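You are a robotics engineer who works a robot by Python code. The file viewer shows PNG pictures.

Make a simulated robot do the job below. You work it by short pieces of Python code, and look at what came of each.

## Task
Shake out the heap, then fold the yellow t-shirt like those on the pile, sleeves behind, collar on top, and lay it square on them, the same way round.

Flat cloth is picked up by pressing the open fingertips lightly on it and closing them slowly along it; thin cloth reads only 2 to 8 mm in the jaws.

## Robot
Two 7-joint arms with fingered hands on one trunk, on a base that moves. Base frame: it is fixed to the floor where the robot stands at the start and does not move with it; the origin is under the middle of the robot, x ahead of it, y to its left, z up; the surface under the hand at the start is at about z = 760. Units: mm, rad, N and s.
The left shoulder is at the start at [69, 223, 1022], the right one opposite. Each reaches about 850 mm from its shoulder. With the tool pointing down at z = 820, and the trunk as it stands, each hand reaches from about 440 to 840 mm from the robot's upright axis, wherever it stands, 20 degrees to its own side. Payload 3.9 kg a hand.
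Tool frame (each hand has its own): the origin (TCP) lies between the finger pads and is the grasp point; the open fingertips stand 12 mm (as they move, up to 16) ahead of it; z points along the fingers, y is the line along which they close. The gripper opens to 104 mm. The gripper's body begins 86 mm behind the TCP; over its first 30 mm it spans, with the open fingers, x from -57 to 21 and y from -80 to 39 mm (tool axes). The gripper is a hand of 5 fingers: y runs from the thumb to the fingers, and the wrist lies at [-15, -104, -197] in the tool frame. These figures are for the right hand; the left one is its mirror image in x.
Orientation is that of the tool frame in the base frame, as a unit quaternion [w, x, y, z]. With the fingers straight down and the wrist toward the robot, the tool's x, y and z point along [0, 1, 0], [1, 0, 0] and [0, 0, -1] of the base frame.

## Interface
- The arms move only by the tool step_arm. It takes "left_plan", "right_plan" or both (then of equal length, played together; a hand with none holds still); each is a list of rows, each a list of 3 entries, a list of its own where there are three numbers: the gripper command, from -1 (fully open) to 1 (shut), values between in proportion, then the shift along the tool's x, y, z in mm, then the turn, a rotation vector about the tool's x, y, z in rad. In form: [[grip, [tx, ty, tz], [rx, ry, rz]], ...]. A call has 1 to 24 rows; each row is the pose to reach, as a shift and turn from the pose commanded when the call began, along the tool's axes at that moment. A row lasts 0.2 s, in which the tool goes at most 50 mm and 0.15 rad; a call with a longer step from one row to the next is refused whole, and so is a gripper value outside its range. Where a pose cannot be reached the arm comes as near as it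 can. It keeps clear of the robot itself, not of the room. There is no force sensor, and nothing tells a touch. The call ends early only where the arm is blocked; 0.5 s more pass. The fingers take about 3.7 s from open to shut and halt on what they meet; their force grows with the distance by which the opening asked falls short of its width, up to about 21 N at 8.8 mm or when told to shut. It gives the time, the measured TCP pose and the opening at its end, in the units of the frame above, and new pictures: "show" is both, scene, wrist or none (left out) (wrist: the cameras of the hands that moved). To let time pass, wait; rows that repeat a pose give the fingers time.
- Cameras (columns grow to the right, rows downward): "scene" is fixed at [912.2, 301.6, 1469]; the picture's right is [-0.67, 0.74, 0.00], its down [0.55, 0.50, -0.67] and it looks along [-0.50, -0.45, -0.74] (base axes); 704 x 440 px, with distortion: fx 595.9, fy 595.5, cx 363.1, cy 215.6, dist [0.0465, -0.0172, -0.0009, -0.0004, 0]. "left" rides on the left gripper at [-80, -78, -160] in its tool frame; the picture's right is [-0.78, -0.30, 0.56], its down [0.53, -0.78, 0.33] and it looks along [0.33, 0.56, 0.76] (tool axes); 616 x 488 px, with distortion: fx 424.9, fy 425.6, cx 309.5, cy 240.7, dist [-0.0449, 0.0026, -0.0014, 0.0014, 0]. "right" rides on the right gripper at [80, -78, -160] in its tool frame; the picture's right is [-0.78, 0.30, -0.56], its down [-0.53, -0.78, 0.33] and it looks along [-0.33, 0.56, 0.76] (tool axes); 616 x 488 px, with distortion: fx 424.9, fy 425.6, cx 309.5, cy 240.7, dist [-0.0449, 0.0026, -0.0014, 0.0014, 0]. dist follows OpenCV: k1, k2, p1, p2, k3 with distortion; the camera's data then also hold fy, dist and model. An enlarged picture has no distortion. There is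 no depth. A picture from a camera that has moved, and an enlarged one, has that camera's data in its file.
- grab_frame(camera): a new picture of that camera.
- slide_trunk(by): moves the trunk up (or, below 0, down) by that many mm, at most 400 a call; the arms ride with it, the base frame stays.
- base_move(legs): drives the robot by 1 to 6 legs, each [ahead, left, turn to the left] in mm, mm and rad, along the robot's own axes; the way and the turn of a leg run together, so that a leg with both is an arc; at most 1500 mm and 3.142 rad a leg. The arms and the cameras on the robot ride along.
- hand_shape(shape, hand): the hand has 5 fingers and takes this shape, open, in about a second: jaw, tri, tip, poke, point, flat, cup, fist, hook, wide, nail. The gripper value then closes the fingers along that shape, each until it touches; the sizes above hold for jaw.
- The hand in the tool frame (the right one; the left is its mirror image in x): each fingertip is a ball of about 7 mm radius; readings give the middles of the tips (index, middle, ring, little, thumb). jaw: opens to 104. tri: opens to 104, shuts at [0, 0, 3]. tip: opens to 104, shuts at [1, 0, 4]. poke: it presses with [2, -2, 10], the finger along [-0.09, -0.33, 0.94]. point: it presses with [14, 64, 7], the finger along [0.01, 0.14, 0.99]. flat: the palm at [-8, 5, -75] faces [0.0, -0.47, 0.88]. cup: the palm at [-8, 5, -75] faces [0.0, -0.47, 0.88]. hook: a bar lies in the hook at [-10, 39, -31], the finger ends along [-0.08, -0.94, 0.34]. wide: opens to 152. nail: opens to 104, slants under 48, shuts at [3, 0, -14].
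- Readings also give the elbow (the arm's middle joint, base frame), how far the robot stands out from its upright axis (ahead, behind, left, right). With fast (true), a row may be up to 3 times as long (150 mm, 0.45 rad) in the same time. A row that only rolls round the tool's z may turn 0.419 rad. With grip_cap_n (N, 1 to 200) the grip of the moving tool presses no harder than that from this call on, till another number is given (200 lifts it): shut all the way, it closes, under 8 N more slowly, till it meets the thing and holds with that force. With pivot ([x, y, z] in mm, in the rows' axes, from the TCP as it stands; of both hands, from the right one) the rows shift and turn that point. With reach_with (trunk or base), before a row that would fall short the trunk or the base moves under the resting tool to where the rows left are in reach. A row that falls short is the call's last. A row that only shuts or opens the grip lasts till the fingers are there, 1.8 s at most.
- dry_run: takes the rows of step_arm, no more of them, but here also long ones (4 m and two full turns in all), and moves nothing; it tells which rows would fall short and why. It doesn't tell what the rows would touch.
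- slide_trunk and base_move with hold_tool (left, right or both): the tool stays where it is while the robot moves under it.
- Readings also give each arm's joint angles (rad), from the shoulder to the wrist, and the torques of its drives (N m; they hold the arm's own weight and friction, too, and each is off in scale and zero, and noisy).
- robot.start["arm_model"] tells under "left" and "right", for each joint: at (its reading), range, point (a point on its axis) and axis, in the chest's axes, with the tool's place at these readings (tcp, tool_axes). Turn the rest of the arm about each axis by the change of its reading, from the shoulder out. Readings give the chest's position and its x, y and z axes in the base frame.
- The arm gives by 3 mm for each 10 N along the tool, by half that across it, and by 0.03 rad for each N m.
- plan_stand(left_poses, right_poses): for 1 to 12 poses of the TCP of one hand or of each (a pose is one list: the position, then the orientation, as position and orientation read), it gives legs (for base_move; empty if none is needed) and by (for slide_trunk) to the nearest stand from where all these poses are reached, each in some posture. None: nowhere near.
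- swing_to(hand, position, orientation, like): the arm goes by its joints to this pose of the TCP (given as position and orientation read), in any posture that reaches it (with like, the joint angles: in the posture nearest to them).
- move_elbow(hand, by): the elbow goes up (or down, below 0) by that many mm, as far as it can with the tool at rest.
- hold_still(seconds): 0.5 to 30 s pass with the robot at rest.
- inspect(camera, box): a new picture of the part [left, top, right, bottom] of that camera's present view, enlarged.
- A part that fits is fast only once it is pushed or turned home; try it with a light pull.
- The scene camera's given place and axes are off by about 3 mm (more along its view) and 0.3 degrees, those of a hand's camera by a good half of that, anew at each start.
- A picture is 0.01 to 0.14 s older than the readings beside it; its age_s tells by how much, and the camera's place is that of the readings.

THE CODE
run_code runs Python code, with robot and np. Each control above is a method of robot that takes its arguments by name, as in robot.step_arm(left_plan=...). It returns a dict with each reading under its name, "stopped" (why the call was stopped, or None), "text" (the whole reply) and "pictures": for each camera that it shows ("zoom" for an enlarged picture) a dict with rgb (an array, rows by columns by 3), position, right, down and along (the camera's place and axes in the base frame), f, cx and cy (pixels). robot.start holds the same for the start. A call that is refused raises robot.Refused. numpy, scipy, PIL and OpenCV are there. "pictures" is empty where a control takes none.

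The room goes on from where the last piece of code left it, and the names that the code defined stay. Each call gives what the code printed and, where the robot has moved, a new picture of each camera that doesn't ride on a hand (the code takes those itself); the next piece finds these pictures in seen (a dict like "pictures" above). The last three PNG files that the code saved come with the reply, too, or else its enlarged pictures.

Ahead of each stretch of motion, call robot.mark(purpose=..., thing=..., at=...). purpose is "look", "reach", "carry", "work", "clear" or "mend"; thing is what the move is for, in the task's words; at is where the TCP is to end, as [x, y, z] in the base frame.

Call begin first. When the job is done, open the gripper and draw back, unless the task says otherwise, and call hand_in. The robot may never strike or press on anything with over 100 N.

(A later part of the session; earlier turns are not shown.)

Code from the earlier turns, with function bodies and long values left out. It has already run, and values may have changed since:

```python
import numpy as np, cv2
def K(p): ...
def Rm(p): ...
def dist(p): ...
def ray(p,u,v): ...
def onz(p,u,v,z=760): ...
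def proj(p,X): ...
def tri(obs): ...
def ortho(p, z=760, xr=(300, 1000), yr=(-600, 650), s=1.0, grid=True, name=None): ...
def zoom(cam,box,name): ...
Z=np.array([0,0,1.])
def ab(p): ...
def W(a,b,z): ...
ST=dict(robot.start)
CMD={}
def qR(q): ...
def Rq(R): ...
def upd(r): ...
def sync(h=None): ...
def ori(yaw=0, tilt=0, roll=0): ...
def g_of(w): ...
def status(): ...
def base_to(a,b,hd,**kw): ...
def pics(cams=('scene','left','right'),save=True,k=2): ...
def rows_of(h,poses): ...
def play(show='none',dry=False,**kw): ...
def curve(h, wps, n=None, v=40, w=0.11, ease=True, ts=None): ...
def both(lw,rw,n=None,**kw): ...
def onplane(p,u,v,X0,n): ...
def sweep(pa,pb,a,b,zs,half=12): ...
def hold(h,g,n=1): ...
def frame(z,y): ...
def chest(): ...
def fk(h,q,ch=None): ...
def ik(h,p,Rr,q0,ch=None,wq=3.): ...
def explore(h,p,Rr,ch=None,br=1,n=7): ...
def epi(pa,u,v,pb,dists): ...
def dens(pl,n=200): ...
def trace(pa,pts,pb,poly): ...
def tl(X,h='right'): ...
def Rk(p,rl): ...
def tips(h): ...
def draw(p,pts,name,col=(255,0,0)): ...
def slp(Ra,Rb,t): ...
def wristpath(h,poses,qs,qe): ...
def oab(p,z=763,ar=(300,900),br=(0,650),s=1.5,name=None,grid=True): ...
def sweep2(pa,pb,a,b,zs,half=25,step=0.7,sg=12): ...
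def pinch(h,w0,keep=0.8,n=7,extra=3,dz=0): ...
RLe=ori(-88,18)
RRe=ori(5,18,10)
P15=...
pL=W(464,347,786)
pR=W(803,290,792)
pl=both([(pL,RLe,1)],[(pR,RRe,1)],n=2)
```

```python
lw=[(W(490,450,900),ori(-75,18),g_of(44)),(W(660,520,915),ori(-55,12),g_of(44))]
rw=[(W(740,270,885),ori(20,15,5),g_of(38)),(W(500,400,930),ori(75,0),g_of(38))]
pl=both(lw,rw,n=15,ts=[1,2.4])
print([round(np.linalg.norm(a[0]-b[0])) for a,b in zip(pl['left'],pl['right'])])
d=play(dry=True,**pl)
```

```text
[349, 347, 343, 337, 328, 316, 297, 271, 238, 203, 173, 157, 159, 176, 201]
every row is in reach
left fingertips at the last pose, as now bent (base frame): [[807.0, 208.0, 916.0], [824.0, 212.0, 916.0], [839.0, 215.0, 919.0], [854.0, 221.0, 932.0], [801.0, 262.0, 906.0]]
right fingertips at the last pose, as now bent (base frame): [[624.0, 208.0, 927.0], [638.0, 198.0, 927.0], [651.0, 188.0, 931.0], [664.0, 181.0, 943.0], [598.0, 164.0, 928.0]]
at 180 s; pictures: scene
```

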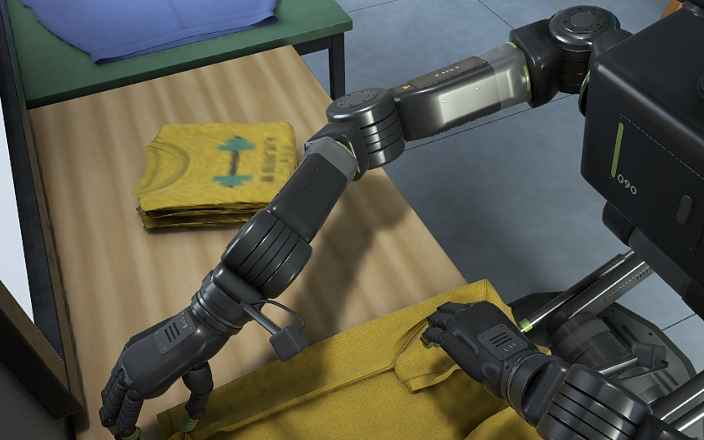

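```python
lw=[(W(500,460,900),ori(-75,18),g_of(44)),(W(690,500,900),ori(-55,12),g_of(44))]
rw=[(W(720,250,885),ori(20,15,5),g_of(38)),(W(520,300,920),ori(55,5),g_of(38)),(W(430,430,920),ori(80,0),g_of(38))]
pl=dict(left=curve('left',lw,n=12),right=curve('right',rw,n=18)); pl['left']+=[pl['left'][-1]]*6
print([round(np.linalg.norm(a[0]-b[0])) for a,b in zip(pl['left'],pl['right'])])
d=play(dry=True,**pl)
if 'every row' in d['text']:
    robot.mark(purpose='reach',thing='left hem corner and left sleeve of the yellow t-shirt',at=W(810,495,780).round().tolist())
    r=play(**pl); status()
    if not r['stopped']:
        r=base_to(85,330,0); status()
    P17=pics(k=1.5,cams=('left','right'))
```

```text
[342, 334, 325, 315, 300, 278, 258, 242, 235, 239, 250, 263, 262, 262, 263, 265, 267, 270]
every row is in reach
left fingertips at the last pose, as now bent (base frame): [[827.0, 179.0, 901.0], [844.0, 182.0, 901.0], [860.0, 186.0, 905.0], [875.0, 191.0, 917.0], [821.0, 232.0, 891.0]]
right fingertips at the last pose, as now bent (base frame): [[569.0, 263.0, 917.0], [583.0, 254.0, 917.0], [597.0, 245.0, 921.0], [611.0, 240.0, 933.0], [547.0, 217.0, 918.0]]
t 184.1 base [ 33.1 306.2] 0.1 trunk [-118.0, 274.0] stopped None
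left [689.9 500.1 899.4] cmd [690. 500. 900.] w 43.9 q [2.004, 0.827, -1.559, 1.339, 2.058, -0.963, -0.543] elb [ 347.4  755.1 1024. ]
right [430.5 431.1 920.7] cmd [430. 430. 920.] w 37.1 q [1.829, 0.145, -1.117, 1.834, 1.492, -1.396, 0.295] elb [443.5  52.2 990. ]
t 185.7 base [ 83.7 326.5] -0.2 trunk [-118.0, 274.0] stopped None
left [741.7 522.7 900.1] cmd [741.7 522.7 900.1] w 43.9 q [2.005, 0.829, -1.559, 1.344, 2.053, -0.958, -0.541] elb [ 399.6  778.2 1024. ]
right [482.1 453.3 921.4] cmd [482.1 453.3 921.4] w 37.1 q [1.827, 0.147, -1.115, 1.836, 1.491, -1.396, 0.297] elb [495.1  74.  990. ]
at 186 s; pictures: scene, left.png, right.png
```

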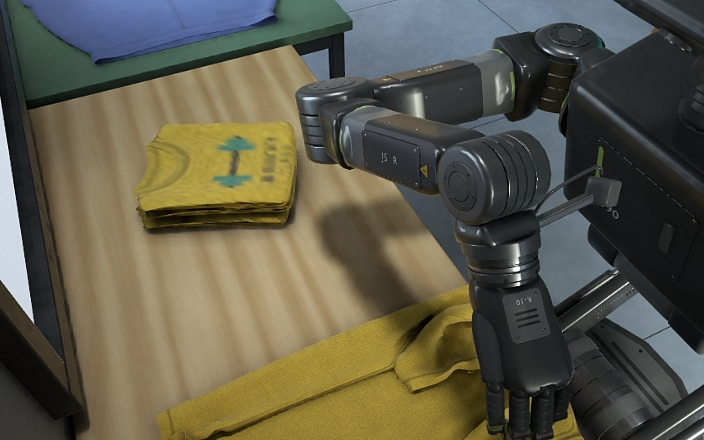

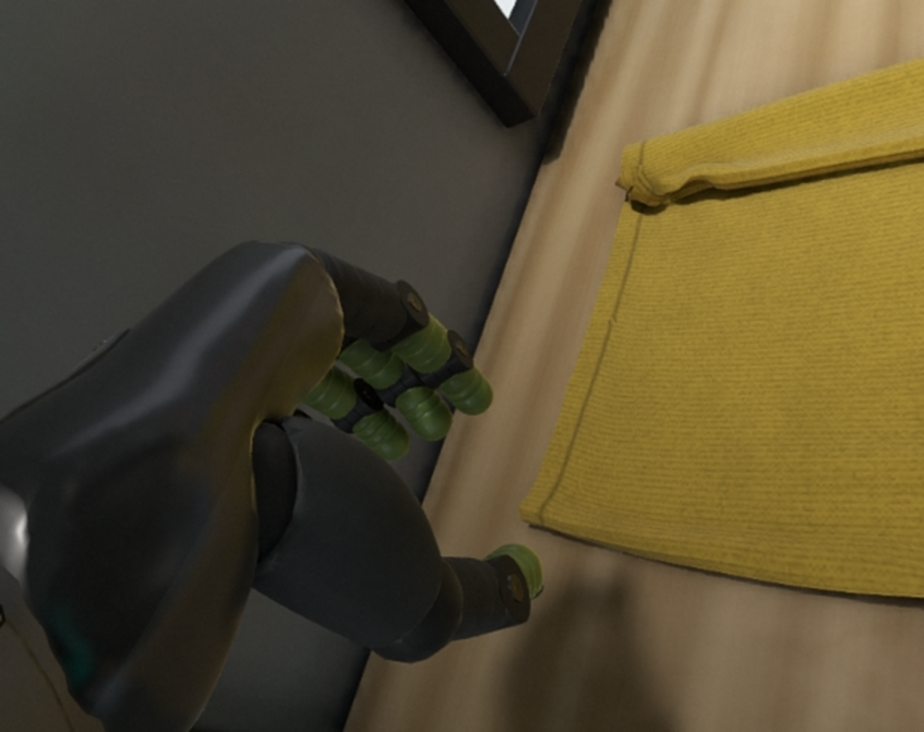

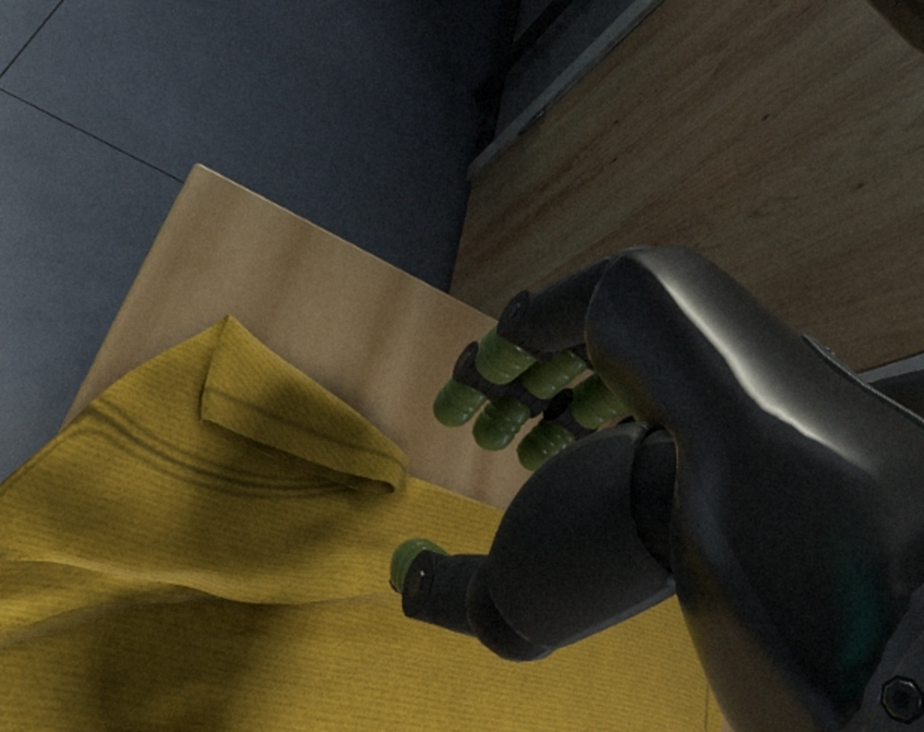

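```python
oab(P17['left'],z=765,name='o1.png',ar=(550,900),br=(180,580),s=2.5)
oab(P17['right'],z=767,name='o2.png',ar=(320,650),br=(300,660),s=2.5)
Y17=zoom('right',[100,190,300,360],'z2.png')
```

```text
at 186 s; pictures: o1.png, o2.png, z2.png
```

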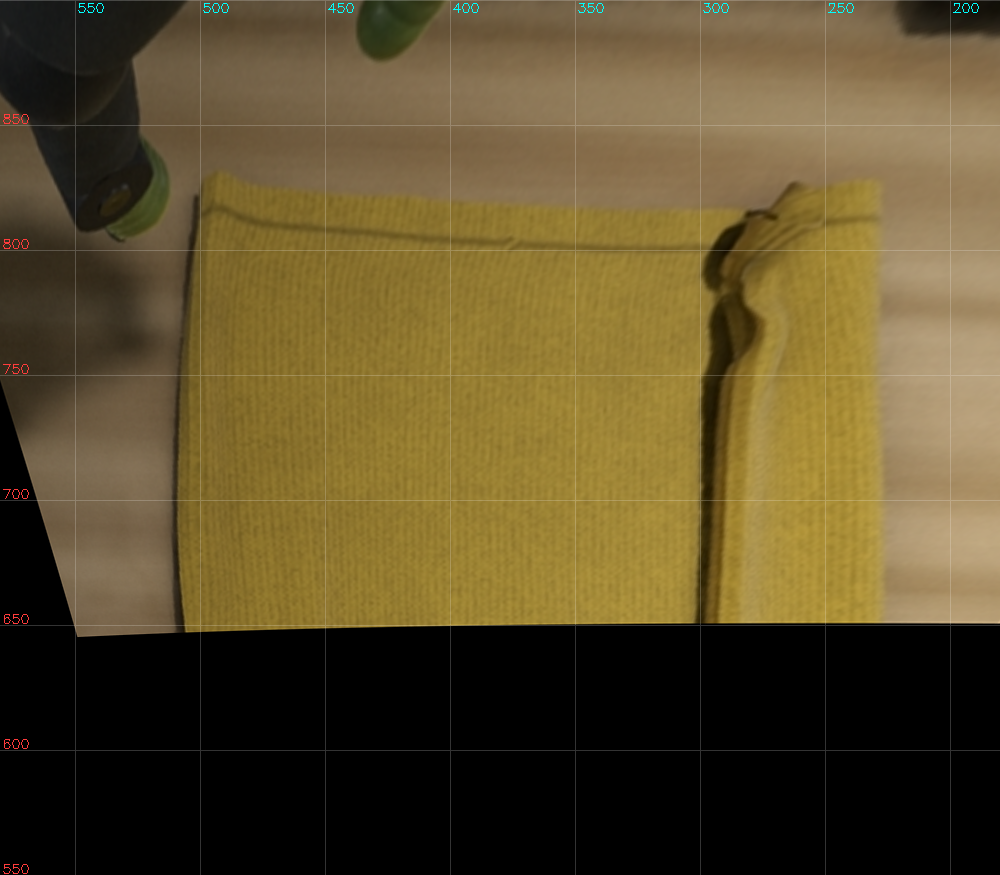

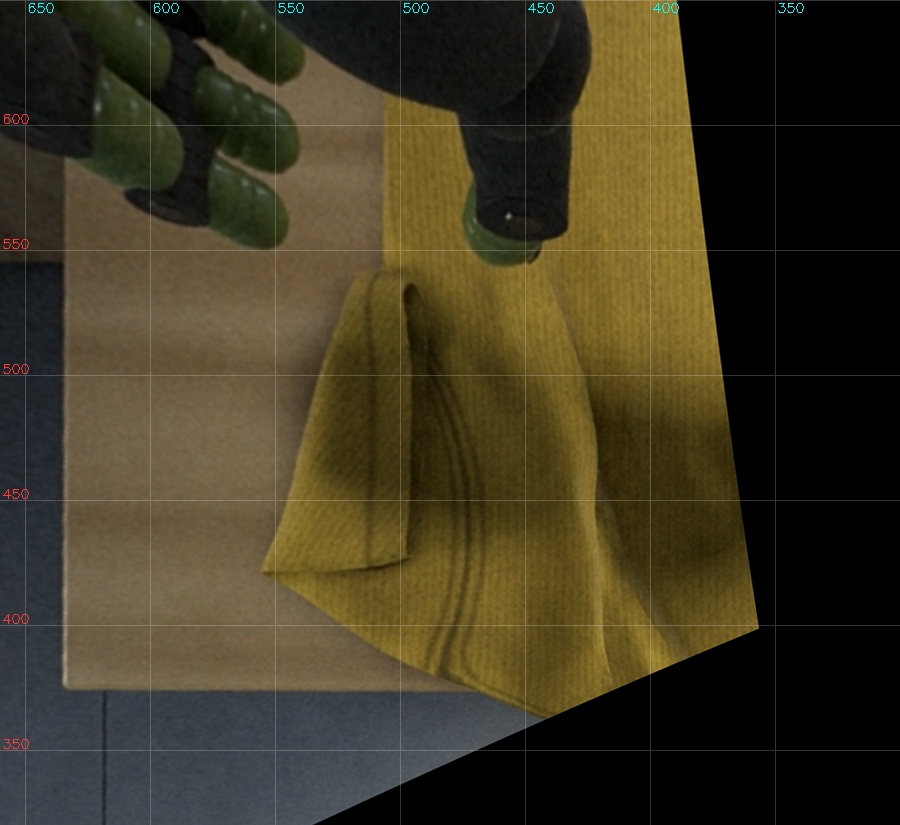

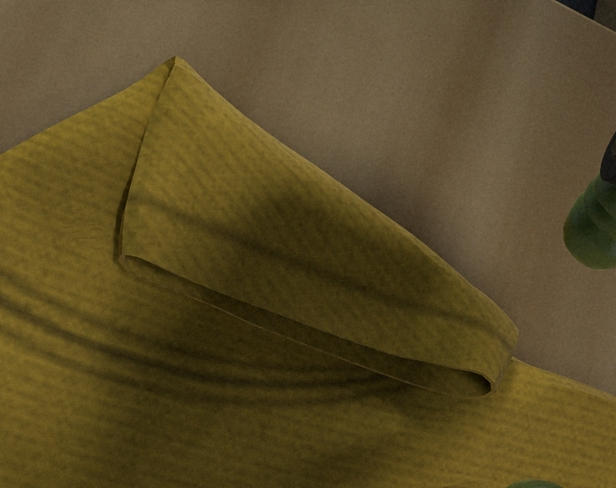

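```python
RL=ori(-60,5,4); RR=ori(88,4)
GL=W(803,490,773); GRr=W(458,505,778.5)
pl=both([(GL+Z*28,RL,g_of(32))],[(GRr+Z*28,RR,g_of(32))],v=25)
d=play(dry=True,**pl)
if 'every row' in d['text']:
    r=play(**pl); status()
    Y1=zoom('left',[230,230,520,460],'z1.png')
    Y2=zoom('right',[100,230,390,460],'z2.png')
```

```text
every row is in reach
left fingertips at the last pose, as now bent (base frame): [[927.0, 125.0, 799.0], [943.0, 128.0, 800.0], [959.0, 130.0, 804.0], [974.0, 131.0, 818.0], [925.0, 183.0, 795.0]]
right fingertips at the last pose, as now bent (base frame): [[619.0, 324.0, 804.0], [635.0, 317.0, 804.0], [650.0, 310.0, 808.0], [663.0, 306.0, 820.0], [604.0, 274.0, 801.0]]
t 187.5 base [ 83.7 326.5] -0.2 trunk [-118.0, 274.0] stopped None
left [803.4 490.2 800.3] cmd [803. 490. 801.] w 32.0 q [1.855, 0.541, -1.587, 0.97, 2.023, -0.962, -0.782] elb [458.  702.5 990. ]
right [458.3 505.8 806.3] cmd [458.  505.  806.5] w 31.2 q [1.585, 0.08, -1.292, 1.855, 1.264, -1.178, 0.185] elb [486.7  97.6 908. ]
at 187 s; pictures: scene, z1.png, z2.png
```

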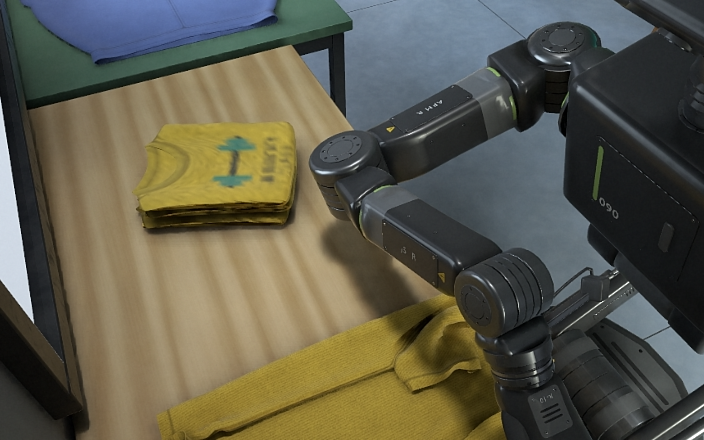

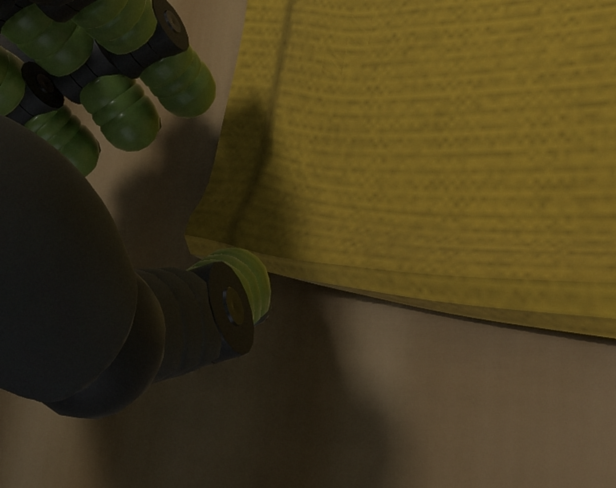

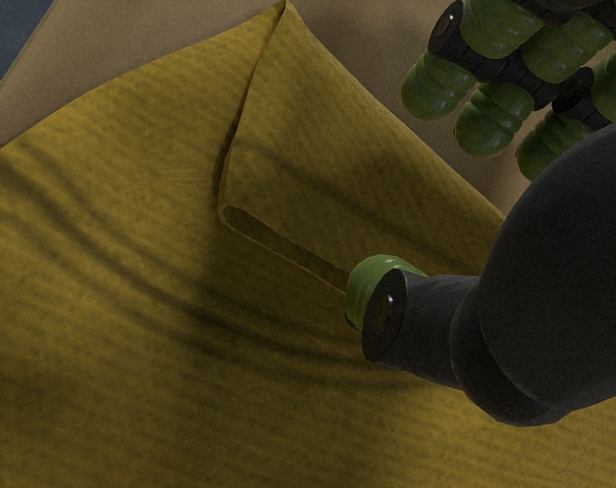

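```python
for o in ([(Y17,128,255),(Y2,226,205)],[(Y17,176,57),(Y2,286,0)],[(P17['left'],520/1.5,516/1.5),(Y1,186,235)]):
    X,e=tri(o); print(ab(X),np.round(e,1))
for px in [(222,222),(340,290),(340,268)]: print(ab(onz(Y2,*px,768)))
for px in [(190,252),(280,272),(400,298),(215,150)]: print(ab(onz(Y1,*px,763)))
print([ab(x) for x in tips('left')]);print([ab(x) for x in tips('right')])
keep=CMD['right']
r=robot.move_elbow(hand='right',by=100); upd(r); status()
```

```text
[428.7 496.6 769.5] [0.1 0.1]
[421.2 551.9 773.3] [0. 0.]
[845.9 492.1 745.6] [1.3 1.3]
[429.8 493.3 768. ]
[463.4 491.  768. ]
[461.6 495.9 768. ]
[830.9 498.6 763. ]
[802.4 501.7 763. ]
[771.2 505.1 763. ]
[827.4 471.3 763. ]
[array([809.9, 467.1, 797.7]), array([824.8, 475.5, 799.4]), array([838.3, 482.7, 804.3]), array([851.8, 490.9, 817.5]), array([791.9, 511.1, 795.1])]
[array([453. , 529.7, 803.3]), array([469.9, 528.8, 803.6]), array([486. , 527.9, 808.1]), array([502. , 528.9, 820.3]), array([457.4, 482.1, 801.1])]
t 188.7 base [ 83.7 326.5] -0.2 trunk [-118.0, 274.0] stopped None
left [803.3 490.2 800.1] cmd [803. 490. 801.] w 32.0 q [1.854, 0.541, -1.588, 0.97, 2.023, -0.96, -0.784] elb [457.1 702.2 990. ]
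right [458.5 505.4 806.3] cmd [458.  505.  806.5] w 31.1 q [1.927, 0.122, -1.616, 1.855, 1.468, -0.815, 0.274] elb [ 494.2   84.4 1014. ]
at 189 s; pictures: scene
```

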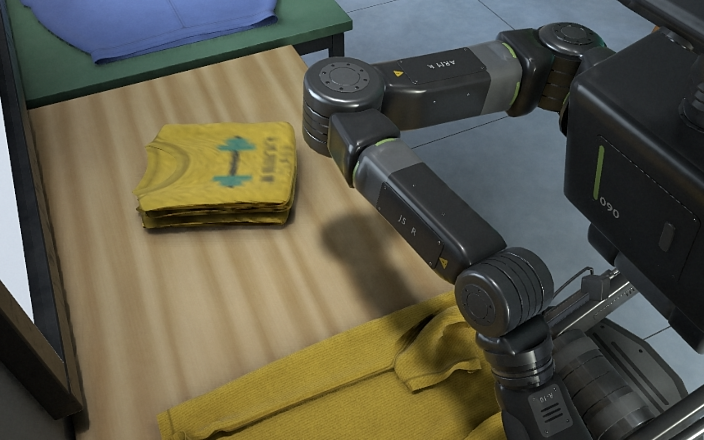

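```python
GL=W(802,491,773)
pl=both([(GL,RL,g_of(32))],[(GRr,RR,g_of(32))],n=4)
r=play(**pl); status(); print([ab(x) for x in tips('left')])
pl=dict(left=pinch('left',32,keep=0.0),right=pinch('right',32,keep=0.75))
r=play(grip_cap_n=12,**pl); status()
Y1=zoom('left',[230,230,520,460],'z1.png')
pl=both([(CMD['left'][0]+W(0,-5,22),RL,1)],[(CMD['right'][0]+W(0,-10,22),RR,1)],n=3)
r=play(**pl); status()
Y2=zoom('left',[230,230,520,460],'z2.png')
Y3=zoom('right',[100,230,390,460],'z3.png')
```

```text
t 190.1 base [ 83.7 326.5] -0.2 trunk [-118.0, 274.0] stopped None
left [802.8 491.2 774.6] cmd [802. 491. 773.] w 32.2 q [1.803, 0.543, -1.576, 0.969, 2.009, -0.927, -0.805] elb [457.1 702.2 975. ]
right [458.2 505.3 778.1] cmd [458.  505.  778.5] w 31.1 q [1.873, 0.119, -1.656, 1.854, 1.398, -0.785, 0.286] elb [495.   84.7 996. ]
[array([809.3, 468. , 772. ]), array([824.2, 476.5, 773.7]), array([837.7, 483.7, 778.7]), array([851.2, 491.9, 791.9]), array([791.3, 512.1, 769.4])]
t 192.5 base [ 83.7 326.5] -0.2 trunk [-118.0, 274.0] stopped None
left [802.7 491.3 772.6] cmd [802. 491. 773.] w 10.7 q [1.801, 0.545, -1.576, 0.972, 2.009, -0.925, -0.805] elb [456.7 703.1 975. ]
right [458.  493.5 778.5] cmd [457.6 493.  778.5] w 8.5 q [1.874, 0.155, -1.655, 1.888, 1.395, -0.787, 0.284] elb [494.2  73.6 996. ]
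t 193.6 base [ 83.7 326.5] -0.2 trunk [-118.0, 274.0] stopped None
left [802.4 486.2 794. ] cmd [802. 486. 795.] w 8.3 q [1.838, 0.541, -1.573, 0.983, 2.0, -0.953, -0.77] elb [458.4 701.6 985. ]
right [458.2 483.2 800.3] cmd [457.6 483.  800.5] w 6.8 q [1.923, 0.188, -1.63, 1.918, 1.457, -0.803, 0.272] elb [ 492.4   62.1 1011. ]
at 194 s; pictures: scene, z1.png, z2.png, z3.png
```

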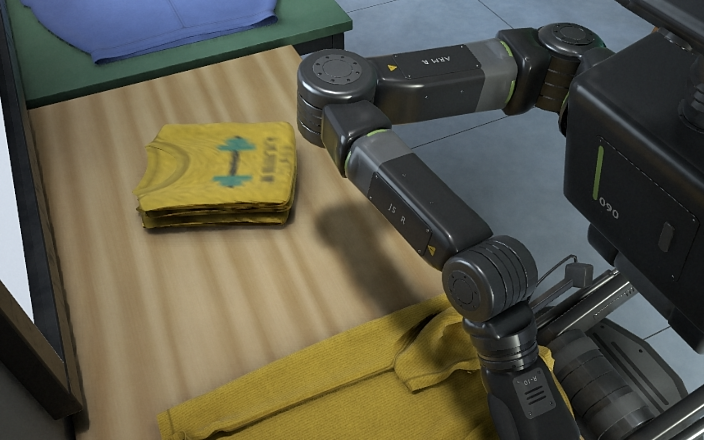

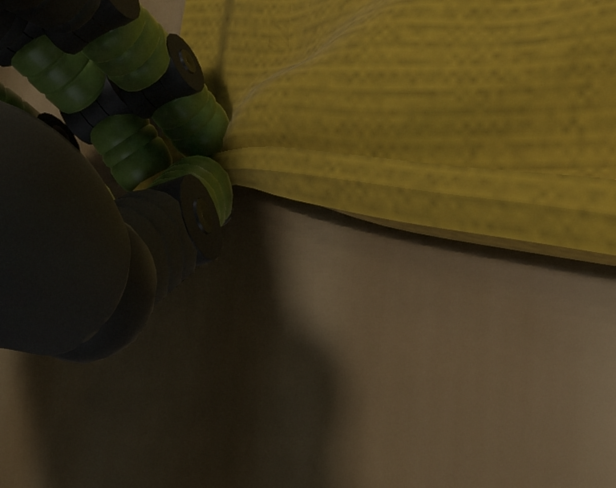

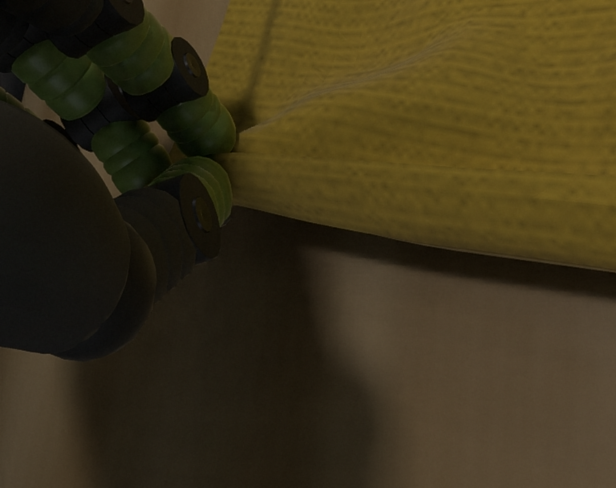

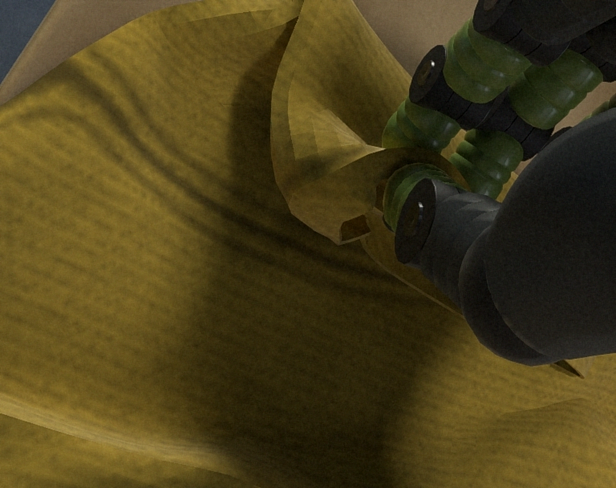

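```python
RLe=ori(-55,0,8); RRe=ori(88,18)
lw=[(W(803,465,822),ori(-58,3,5),1),(W(802,420,825),ori(-56,0,7),1),(W(802,386,797),RLe,1)]
rw=[(W(463,420,835),ori(88,10),1),(W(469,355,830),ori(88,15),1),(W(472,314,803),RRe,1)]
pl=both(lw,rw,n=14,ts=[1,2,3])
d=play(dry=True,**pl)
if 'every row' in d['text']:
    robot.mark(purpose='work',thing='yellow t-shirt: fold the left side and sleeve onto its back',at=W(802,386,797).round().tolist())
    r=play(**pl); status()
    P18=pics(k=1.5,cams=('left','right'))
    oab(P18['right'],z=768,name='o2.png',ar=(300,700),br=(200,560),s=2)
```

```text
every row is in reach
left fingertips at the last pose, as now bent (base frame): [[885.0, 48.0, 792.0], [902.0, 52.0, 796.0], [916.0, 59.0, 801.0], [930.0, 60.0, 815.0], [887.0, 62.0, 797.0]]
right fingertips at the last pose, as now bent (base frame): [[555.0, 128.0, 801.0], [570.0, 120.0, 802.0], [583.0, 110.0, 804.0], [596.0, 102.0, 816.0], [554.0, 113.0, 801.0]]
t 197.6 base [ 83.7 326.5] -0.2 trunk [-118.0, 274.0] stopped None
left [802.4 386.3 796.5] cmd [802. 386. 797.] w 8.3 q [1.948, 0.333, -1.763, 1.031, 1.819, -0.836, -0.36] elb [ 481.5  638.7 1016. ]
right [472.4 315.1 802.4] cmd [472. 314. 803.] w 6.8 q [1.716, 0.878, -1.525, 2.222, 1.749, -0.648, -0.326] elb [ 391.9 -135.6  958. ]
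at 198 s; pictures: scene, left.png, right.png, o2.png
```

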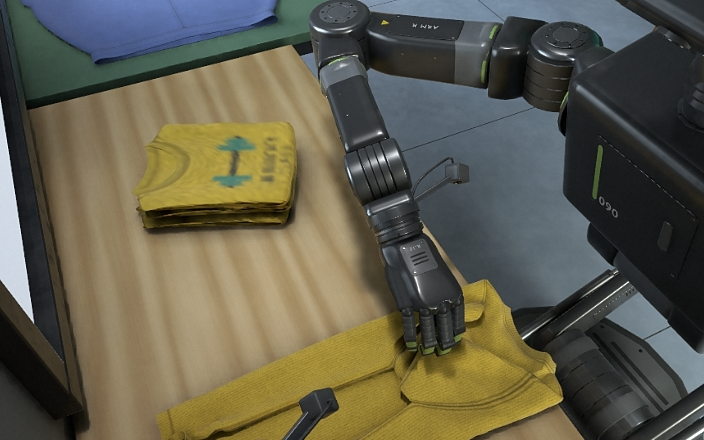

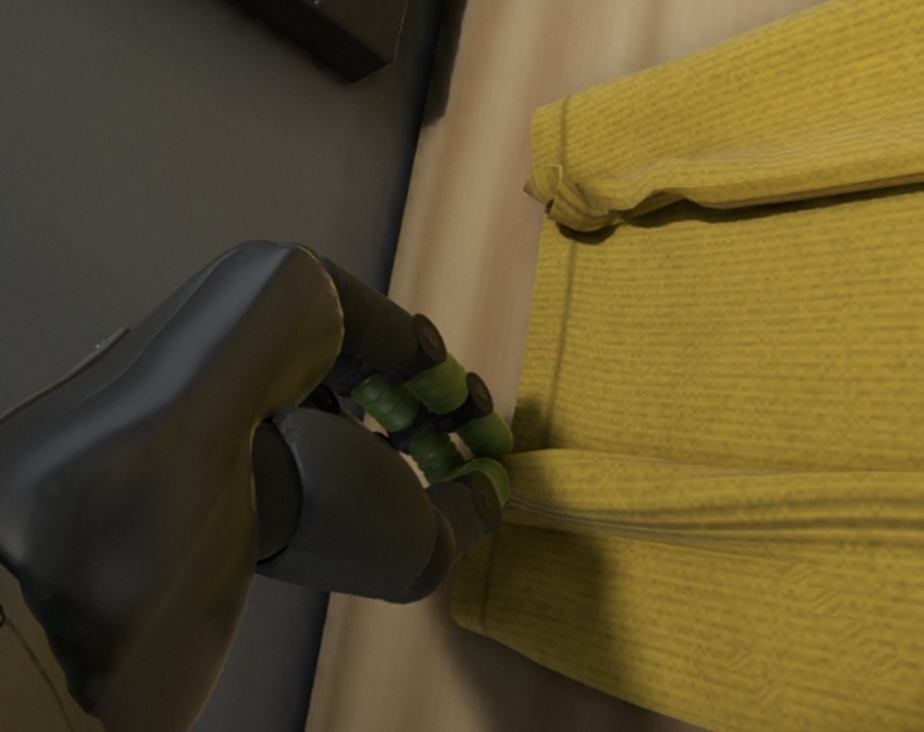

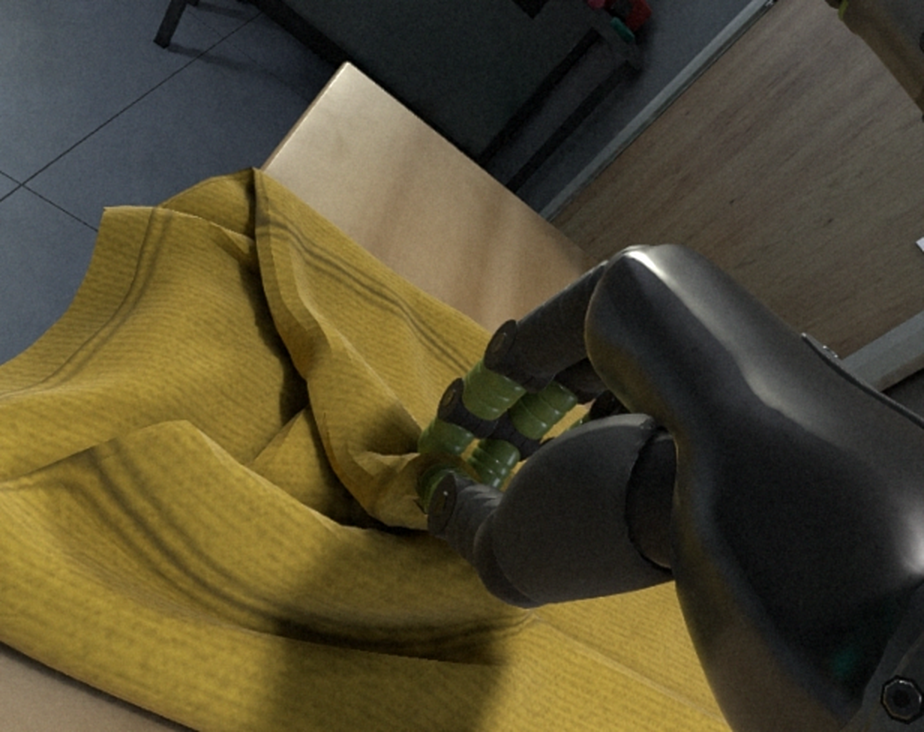

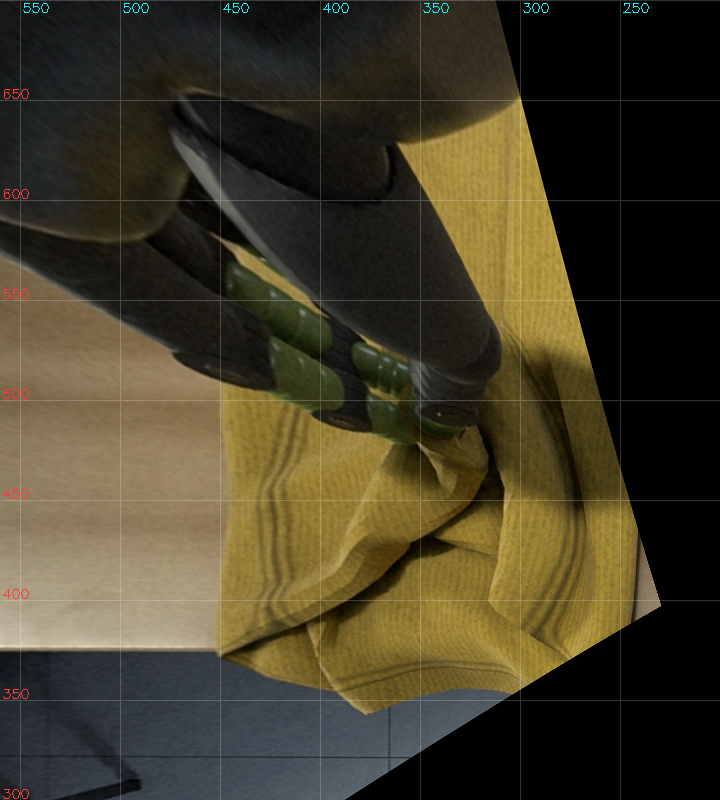

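```python
S18=pics(('scene',),save=False)['scene']
oab(S18,z=770,name='o1.png',ar=(300,870),br=(150,520),s=2)
oab(P18['left'],z=768,name='o2.png',ar=(600,880),br=(180,520),s=2)
Y1=zoom('scene',[370,270,590,440],'z1.png')
```

```text
at 198 s; pictures: o1.png, o2.png, z1.png
```

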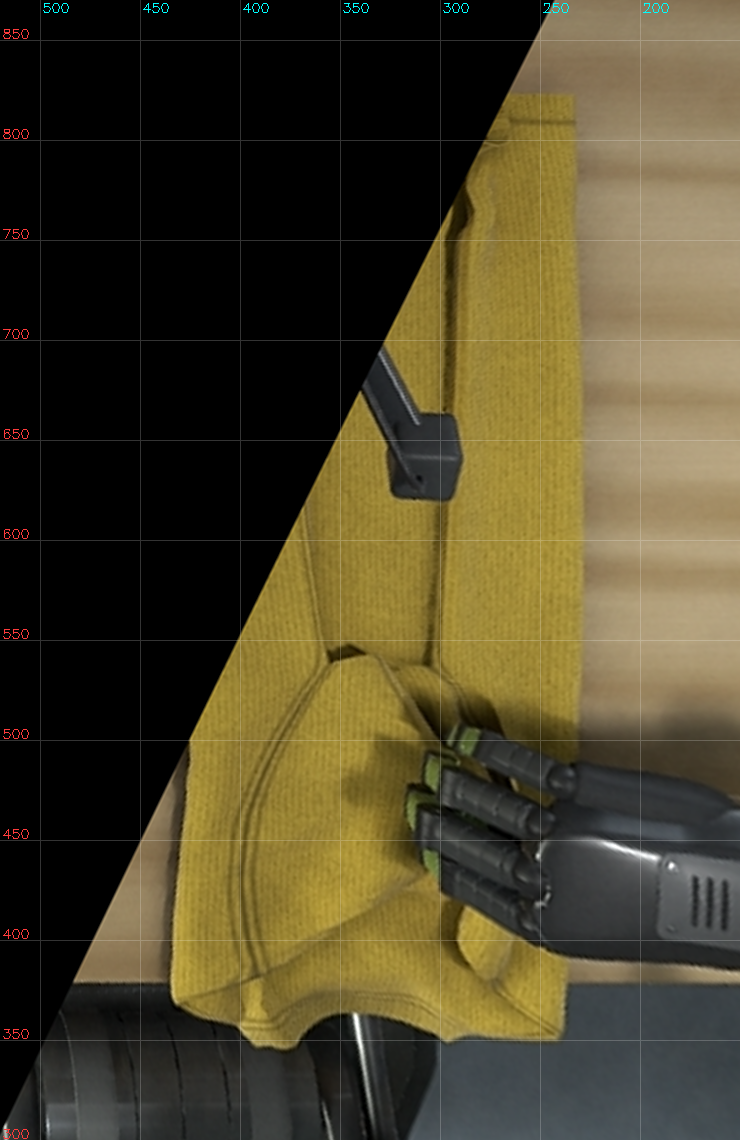

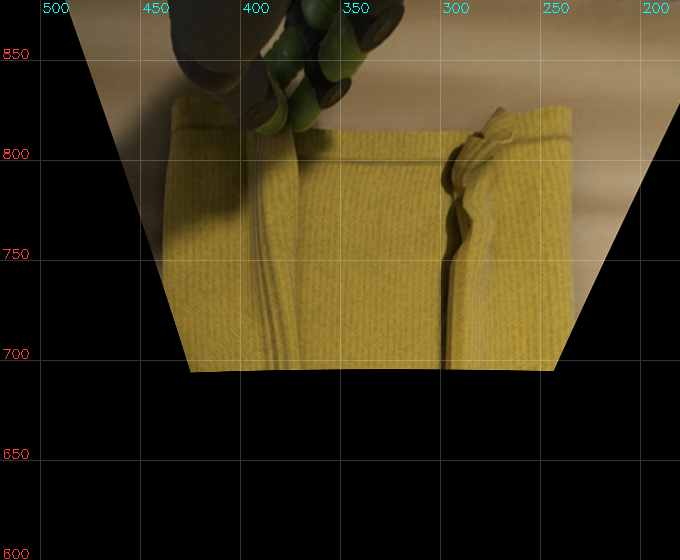

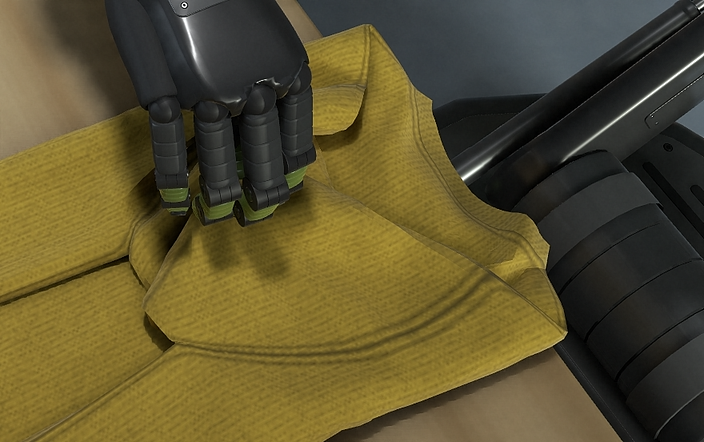

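```python
pL=W(803,374,787); pR=W(472,315,797)
pl=both([(pL,RLe,1)],[(pR,RRe,1)],n=2)
pl['left']+=[(pL+W(0,-1.5*i,0),RLe,g_of(30)) for i in range(6)]; pl['right']+=[(pR,RRe,g_of(28))]*6
for i in range(1,4):
    pl['left'].append((pL+W(0,-8,15*i),RLe,g_of(36))); pl['right'].append((pR+W(0,-5*i,16*i),RRe,g_of(36)))
robot.mark(purpose='clear',thing='left side of the yellow t-shirt: let go',at=(pL+W(0,-8,45)).round().tolist())
r=play(**pl); status()
P19=pics(k=1.5,cams=('left','right'))
```

```text
t 201.2 base [ 83.7 326.5] -0.2 trunk [-118.0, 274.0] stopped None
left [803.3 366.1 832. ] cmd [803. 366. 832.] w 36.1 q [1.986, 0.281, -1.716, 0.984, 1.812, -0.908, -0.339] elb [ 483.8  622.4 1030. ]
right [471.7 300.4 844. ] cmd [472. 300. 845.] w 35.9 q [1.772, 0.923, -1.433, 2.232, 1.871, -0.735, -0.34] elb [ 381.7 -145.1  973. ]
at 201 s; pictures: scene, left.png, right.png
```

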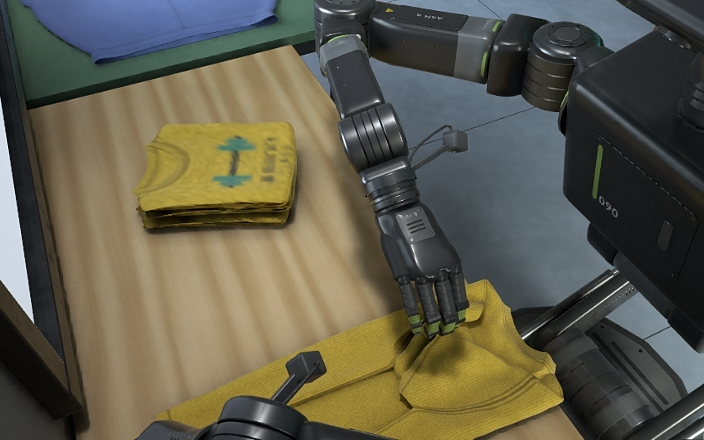

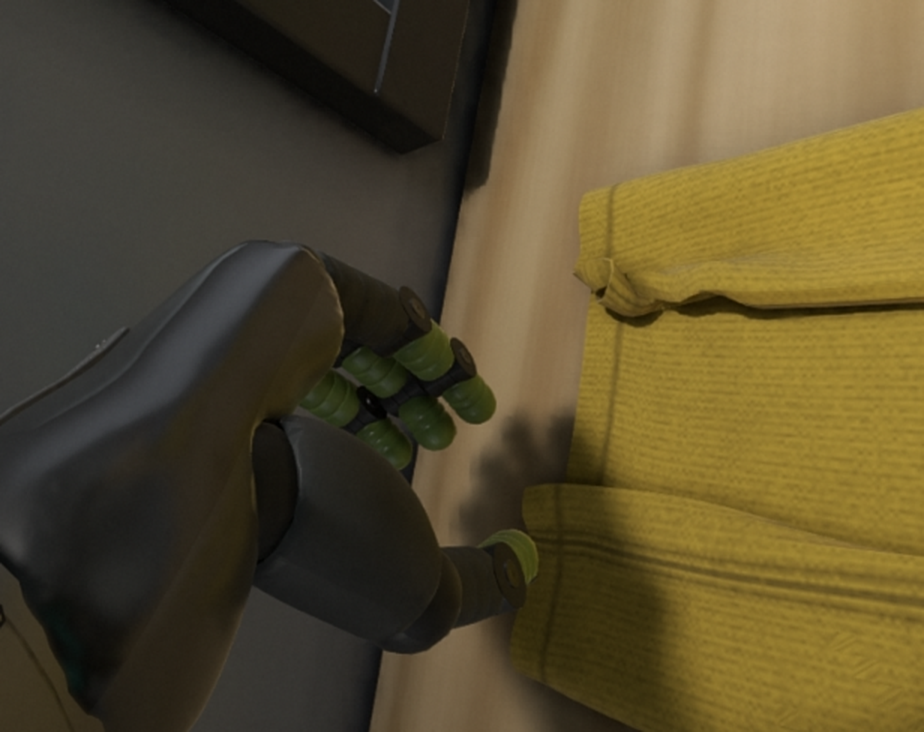

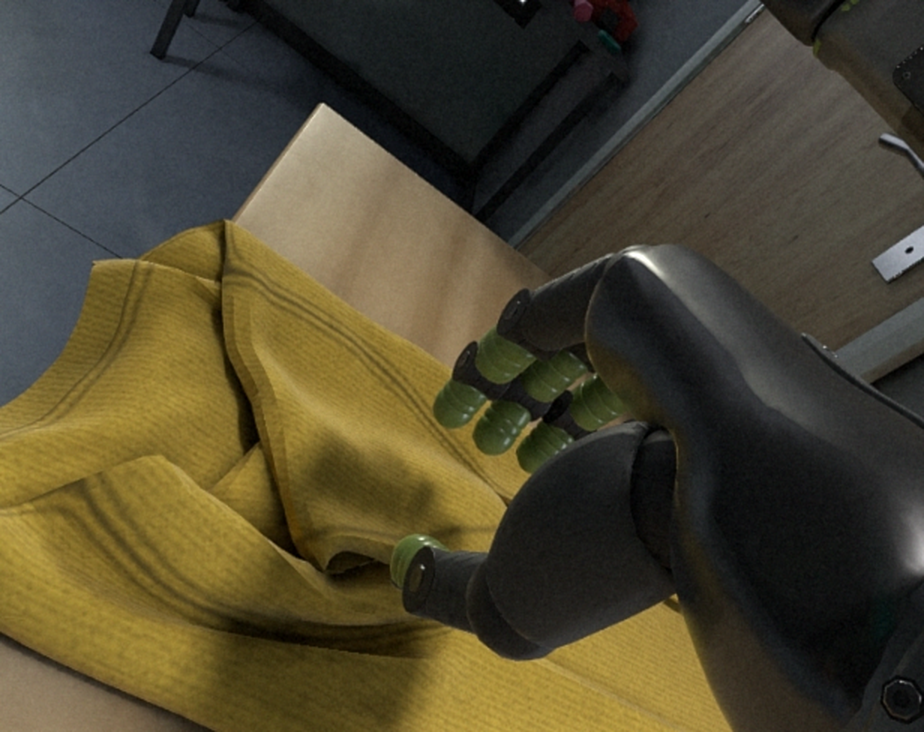

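```python
status()
P19=pics(cams=('scene','left'),save=False)
oab(P19['left'],z=768,name='o2.png',ar=(650,880),br=(180,500),s=3)
RL=ori(-25,-4,-6); RR=ori(25,-4,6)
GL=W(812,420,775); GRr=W(808,247,775)
lw=[(GL+Z*30,RL,g_of(36))]
rw=[(W(600,235,880),ori(60,10,3),g_of(36)),(W(760,240,850),ori(32,0,6),g_of(36)),(GRr+Z*30,RR,g_of(36))]
pl=dict(left=curve('left',lw,n=8),right=curve('right',rw,n=15)); pl['left']+=[pl['left'][-1]]*7
print([round(np.linalg.norm(a[0]+a[1]@[-80,-78,-160]-b[0]-b[1]@[80,-78,-160])) for a,b in zip(pl['left'],pl['right'])])
d=play(dry=True,**pl)
```

```text
t 201.2 base [ 83.7 326.5] -0.2 trunk [-118.0, 274.0] stopped None
left [803.3 366.1 832. ] cmd [803. 366. 832.] w 36.1 q [1.986, 0.281, -1.716, 0.984, 1.812, -0.908, -0.339] elb [ 483.8  622.4 1030. ]
right [471.7 300.4 844. ] cmd [472. 300. 845.] w 35.9 q [1.772, 0.923, -1.433, 2.232, 1.871, -0.735, -0.34] elb [ 381.7 -145.1  973. ]
[346, 345, 343, 339, 332, 322, 306, 284, 252, 219, 189, 163, 142, 126, 116]
every row is in reach
left fingertips at the last pose, as now bent (base frame): [[923.0, 64.0, 800.0], [935.0, 76.0, 798.0], [947.0, 87.0, 800.0], [962.0, 96.0, 810.0], [893.0, 105.0, 804.0]]
right fingertips at the last pose, as now bent (base frame): [[867.0, -64.0, 799.0], [867.0, -81.0, 797.0], [869.0, -97.0, 800.0], [872.0, -114.0, 810.0], [817.0, -73.0, 803.0]]
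at 201 s; pictures: scene, o2.png
```

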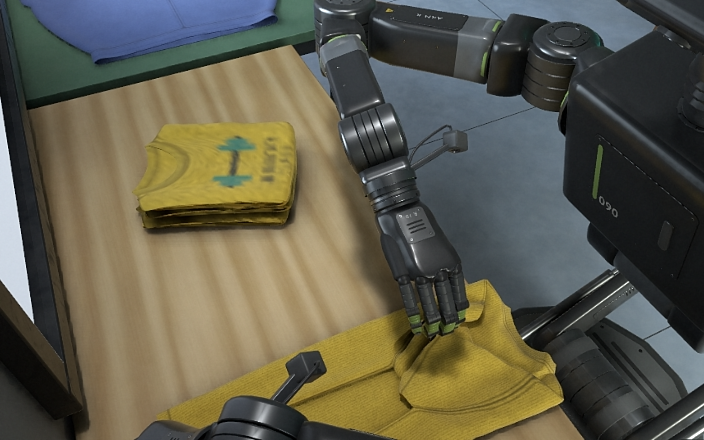

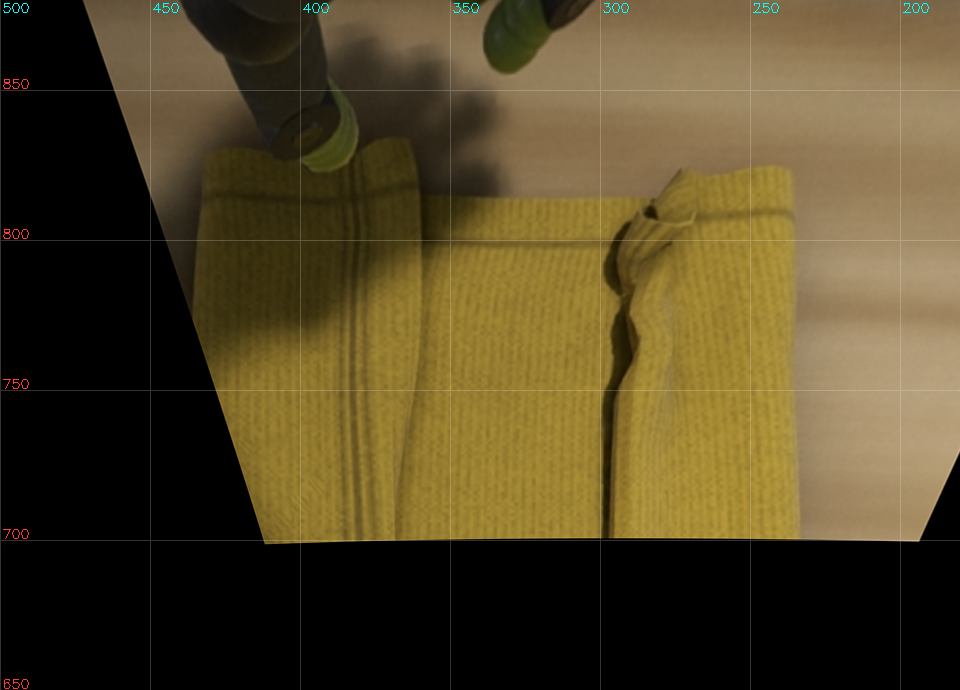

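```python
GL=W(808,420,775); GRr=W(806,248,775)
lw=[(GL+Z*28,RL,g_of(36))]
rw=[(W(600,235,880),ori(60,10,3),g_of(36)),(W(760,240,850),ori(32,0,6),g_of(36)),(GRr+Z*28,RR,g_of(36))]
pl=dict(left=curve('left',lw,n=8),right=curve('right',rw,n=15)); pl['left']+=[pl['left'][-1]]*7
robot.mark(purpose='reach',thing='hem corners of the yellow t-shirt',at=GRr.round().tolist())
r=play(**pl); status()
print([ab(x) for x in tips('left')]);print([ab(x) for x in tips('right')])
Y1=zoom('left',[230,230,560,480],'z1.png')
Y2=zoom('right',[60,230,390,480],'z2.png')
```

```text
t 205.3 base [ 83.7 326.5] -0.2 trunk [-118.0, 274.0] stopped None
left [808.4 420.  802.6] cmd [808. 420. 803.] w 36.1 q [1.995, 0.354, -1.826, 0.984, 1.801, -0.904, 0.194] elb [ 478.5  646.1 1028. ]
right [806.9 249.2 801.6] cmd [806. 248. 803.] w 35.9 q [1.911, 0.346, -1.642, 0.993, 1.62, -0.984, 0.251] elb [ 482.4   11.8 1005. ]
[array([827.8, 404.1, 797.7]), array([834.8, 418.8, 795.5]), array([843.2, 433.4, 797.7]), array([853.1, 447.6, 807.3]), array([785.6, 430.5, 801.1])]
[array([826.2, 265.5, 796.9]), array([833. , 250. , 794.7]), array([840.8, 235.8, 797. ]), array([850.8, 221.3, 807. ]), array([783.5, 238.8, 800.5])]
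at 205 s; pictures: scene, z1.png, z2.png
```

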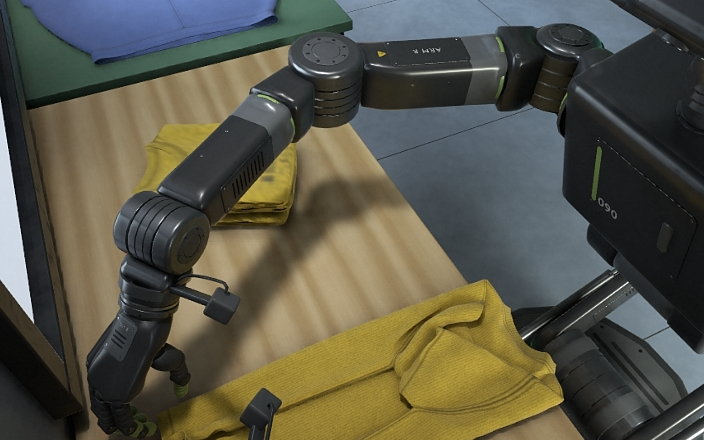

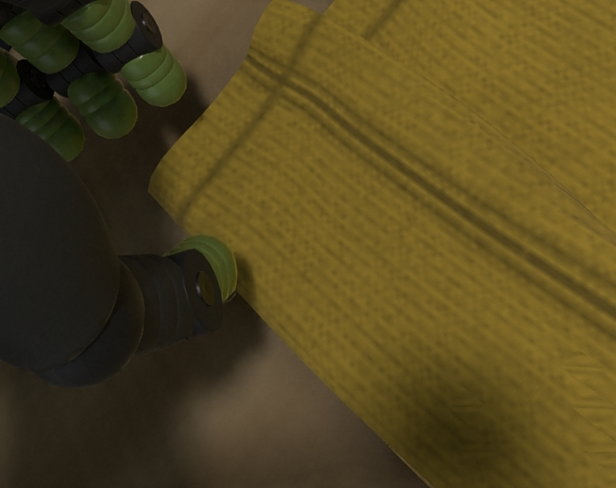

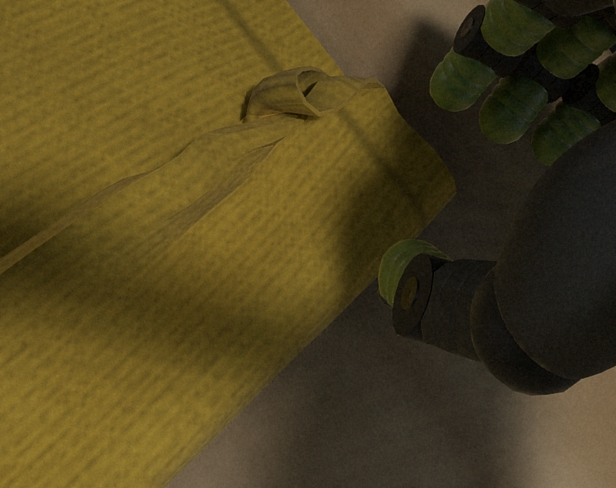

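```python
for z in (766,774):
    print(z,'L',[ab(onz(Y1,*px,z))[:2].tolist() for px in [(150,187),(200,115),(250,52),(270,330)]])
    print(z,'R',[ab(onz(Y2,*px,z))[:2].tolist() for px in [(456,188),(410,125),(385,88),(330,315)]])
X,e=tri([(Y2,456,188),(seen['scene'],157,415)]);print(ab(X),e)
X,e=tri([(Y2,456,188),(P19['left'],581/1.5,195/1.5)]);print(ab(X),e)
X,e=tri([(Y1,150,187),(P19['left'],511/1.5,660/1.5)]);print(ab(X),e)
```

```text
766 L [[828.0, 431.1], [829.4, 404.8], [828.9, 380.6], [774.9, 436.7]]
766 R [[822.9, 239.5], [823.6, 262.8], [824.5, 276.2], [771.6, 238.1]]
774 L [[824.0, 429.6], [825.3, 404.3], [824.8, 381.0], [772.9, 435.0]]
774 R [[818.9, 241.0], [819.6, 263.4], [820.5, 276.2], [769.7, 239.6]]
[819.3 240.  776.7] [np.float64(2.049306523400395), np.float64(2.049306523400391)]
[819.1 241.3 774.8] [np.float64(0.5154507591536264), np.float64(0.5154507591536648)]
[824.3 428.5 774.1] [np.float64(1.1219305015002712), np.float64(1.1219305015002203)]
at 205 s; pictures: none, as the robot has not moved
```

```python
GL=W(812,413,775.5); GRr=W(808,255,775.5)
pl=both([(GL+Z*12,RL,g_of(36)),(GL,RL,g_of(36))],[(GRr+Z*12,RR,g_of(36)),(GRr,RR,g_of(36))],n=5)
r=play(**pl); status()
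if not r['stopped']:
    pl=dict(left=pinch('left',36,keep=0.0),right=pinch('right',36,keep=0.0))
    r=play(grip_cap_n=12,**pl); status()
    robot.mark(purpose='work',thing='yellow t-shirt: fold its hem up to the shoulders',at=W(380,420,800).round().tolist())
    pl=both([(W(806,416,806),RL,1)],[(W(802,252,806),RR,1)],n=3)
    r=play(**pl); status(); print(ST['left_fingertips'],ST['right_fingertips'])
    Y1=zoom('left',[230,230,560,480],'z1.png')
    Y2=zoom('right',[60,230,390,480],'z2.png')
    Y3=zoom('scene',[110,360,260,440],'z3.png')
```

```text
t 207.5 base [ 83.7 326.5] -0.2 trunk [-118.0, 274.0] stopped None
left [812.2 412.6 775.7] cmd [812.  413.  775.5] w 36.1 q [1.96, 0.321, -1.864, 0.949, 1.817, -0.85, 0.183] elb [ 482.6  635.9 1017. ]
right [808.5 254.6 774.9] cmd [808.  255.  775.5] w 36.8 q [1.864, 0.33, -1.646, 0.979, 1.59, -0.944, 0.257] elb [484.6  17.  991. ]
t 210.2 base [ 83.7 326.5] -0.2 trunk [-118.0, 274.0] stopped None
left [812.3 412.7 775.7] cmd [812.  413.  775.5] w 6.8 q [1.96, 0.321, -1.862, 0.951, 1.817, -0.85, 0.183] elb [ 482.6  635.9 1017. ]
right [808.2 255.2 774.3] cmd [808.  255.  775.5] w 10.5 q [1.862, 0.328, -1.646, 0.977, 1.592, -0.944, 0.257] elb [484.6  17.  990. ]
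t 211.4 base [ 83.7 326.5] -0.2 trunk [-118.0, 274.0] stopped None
left [806.5 415.9 805.6] cmd [806. 416. 806.] w 3.6 q [2.011, 0.347, -1.848, 0.995, 1.817, -0.895, 0.206] elb [ 478.4  643.9 1033. ]
right [802.5 252.  804.3] cmd [802. 252. 806.] w 5.5 q [1.923, 0.353, -1.658, 1.021, 1.621, -0.981, 0.276] elb [ 482.2    9.6 1009. ]
[[-7.0, 10.2, 4.2], [10.1, 6.5, 2.8], [26.8, 4.0, -0.2], [42.6, 6.5, -12.0], [-1.8, -2.5, 0.4]] [[5.4, 9.9, 3.8], [-10.8, 8.3, 3.5], [-27.0, 4.8, -0.3], [-43.8, 6.9, -12.4], [0.8, -4.3, 1.1]]
at 212 s; pictures: scene, z1.png, z2.png, z3.png
```

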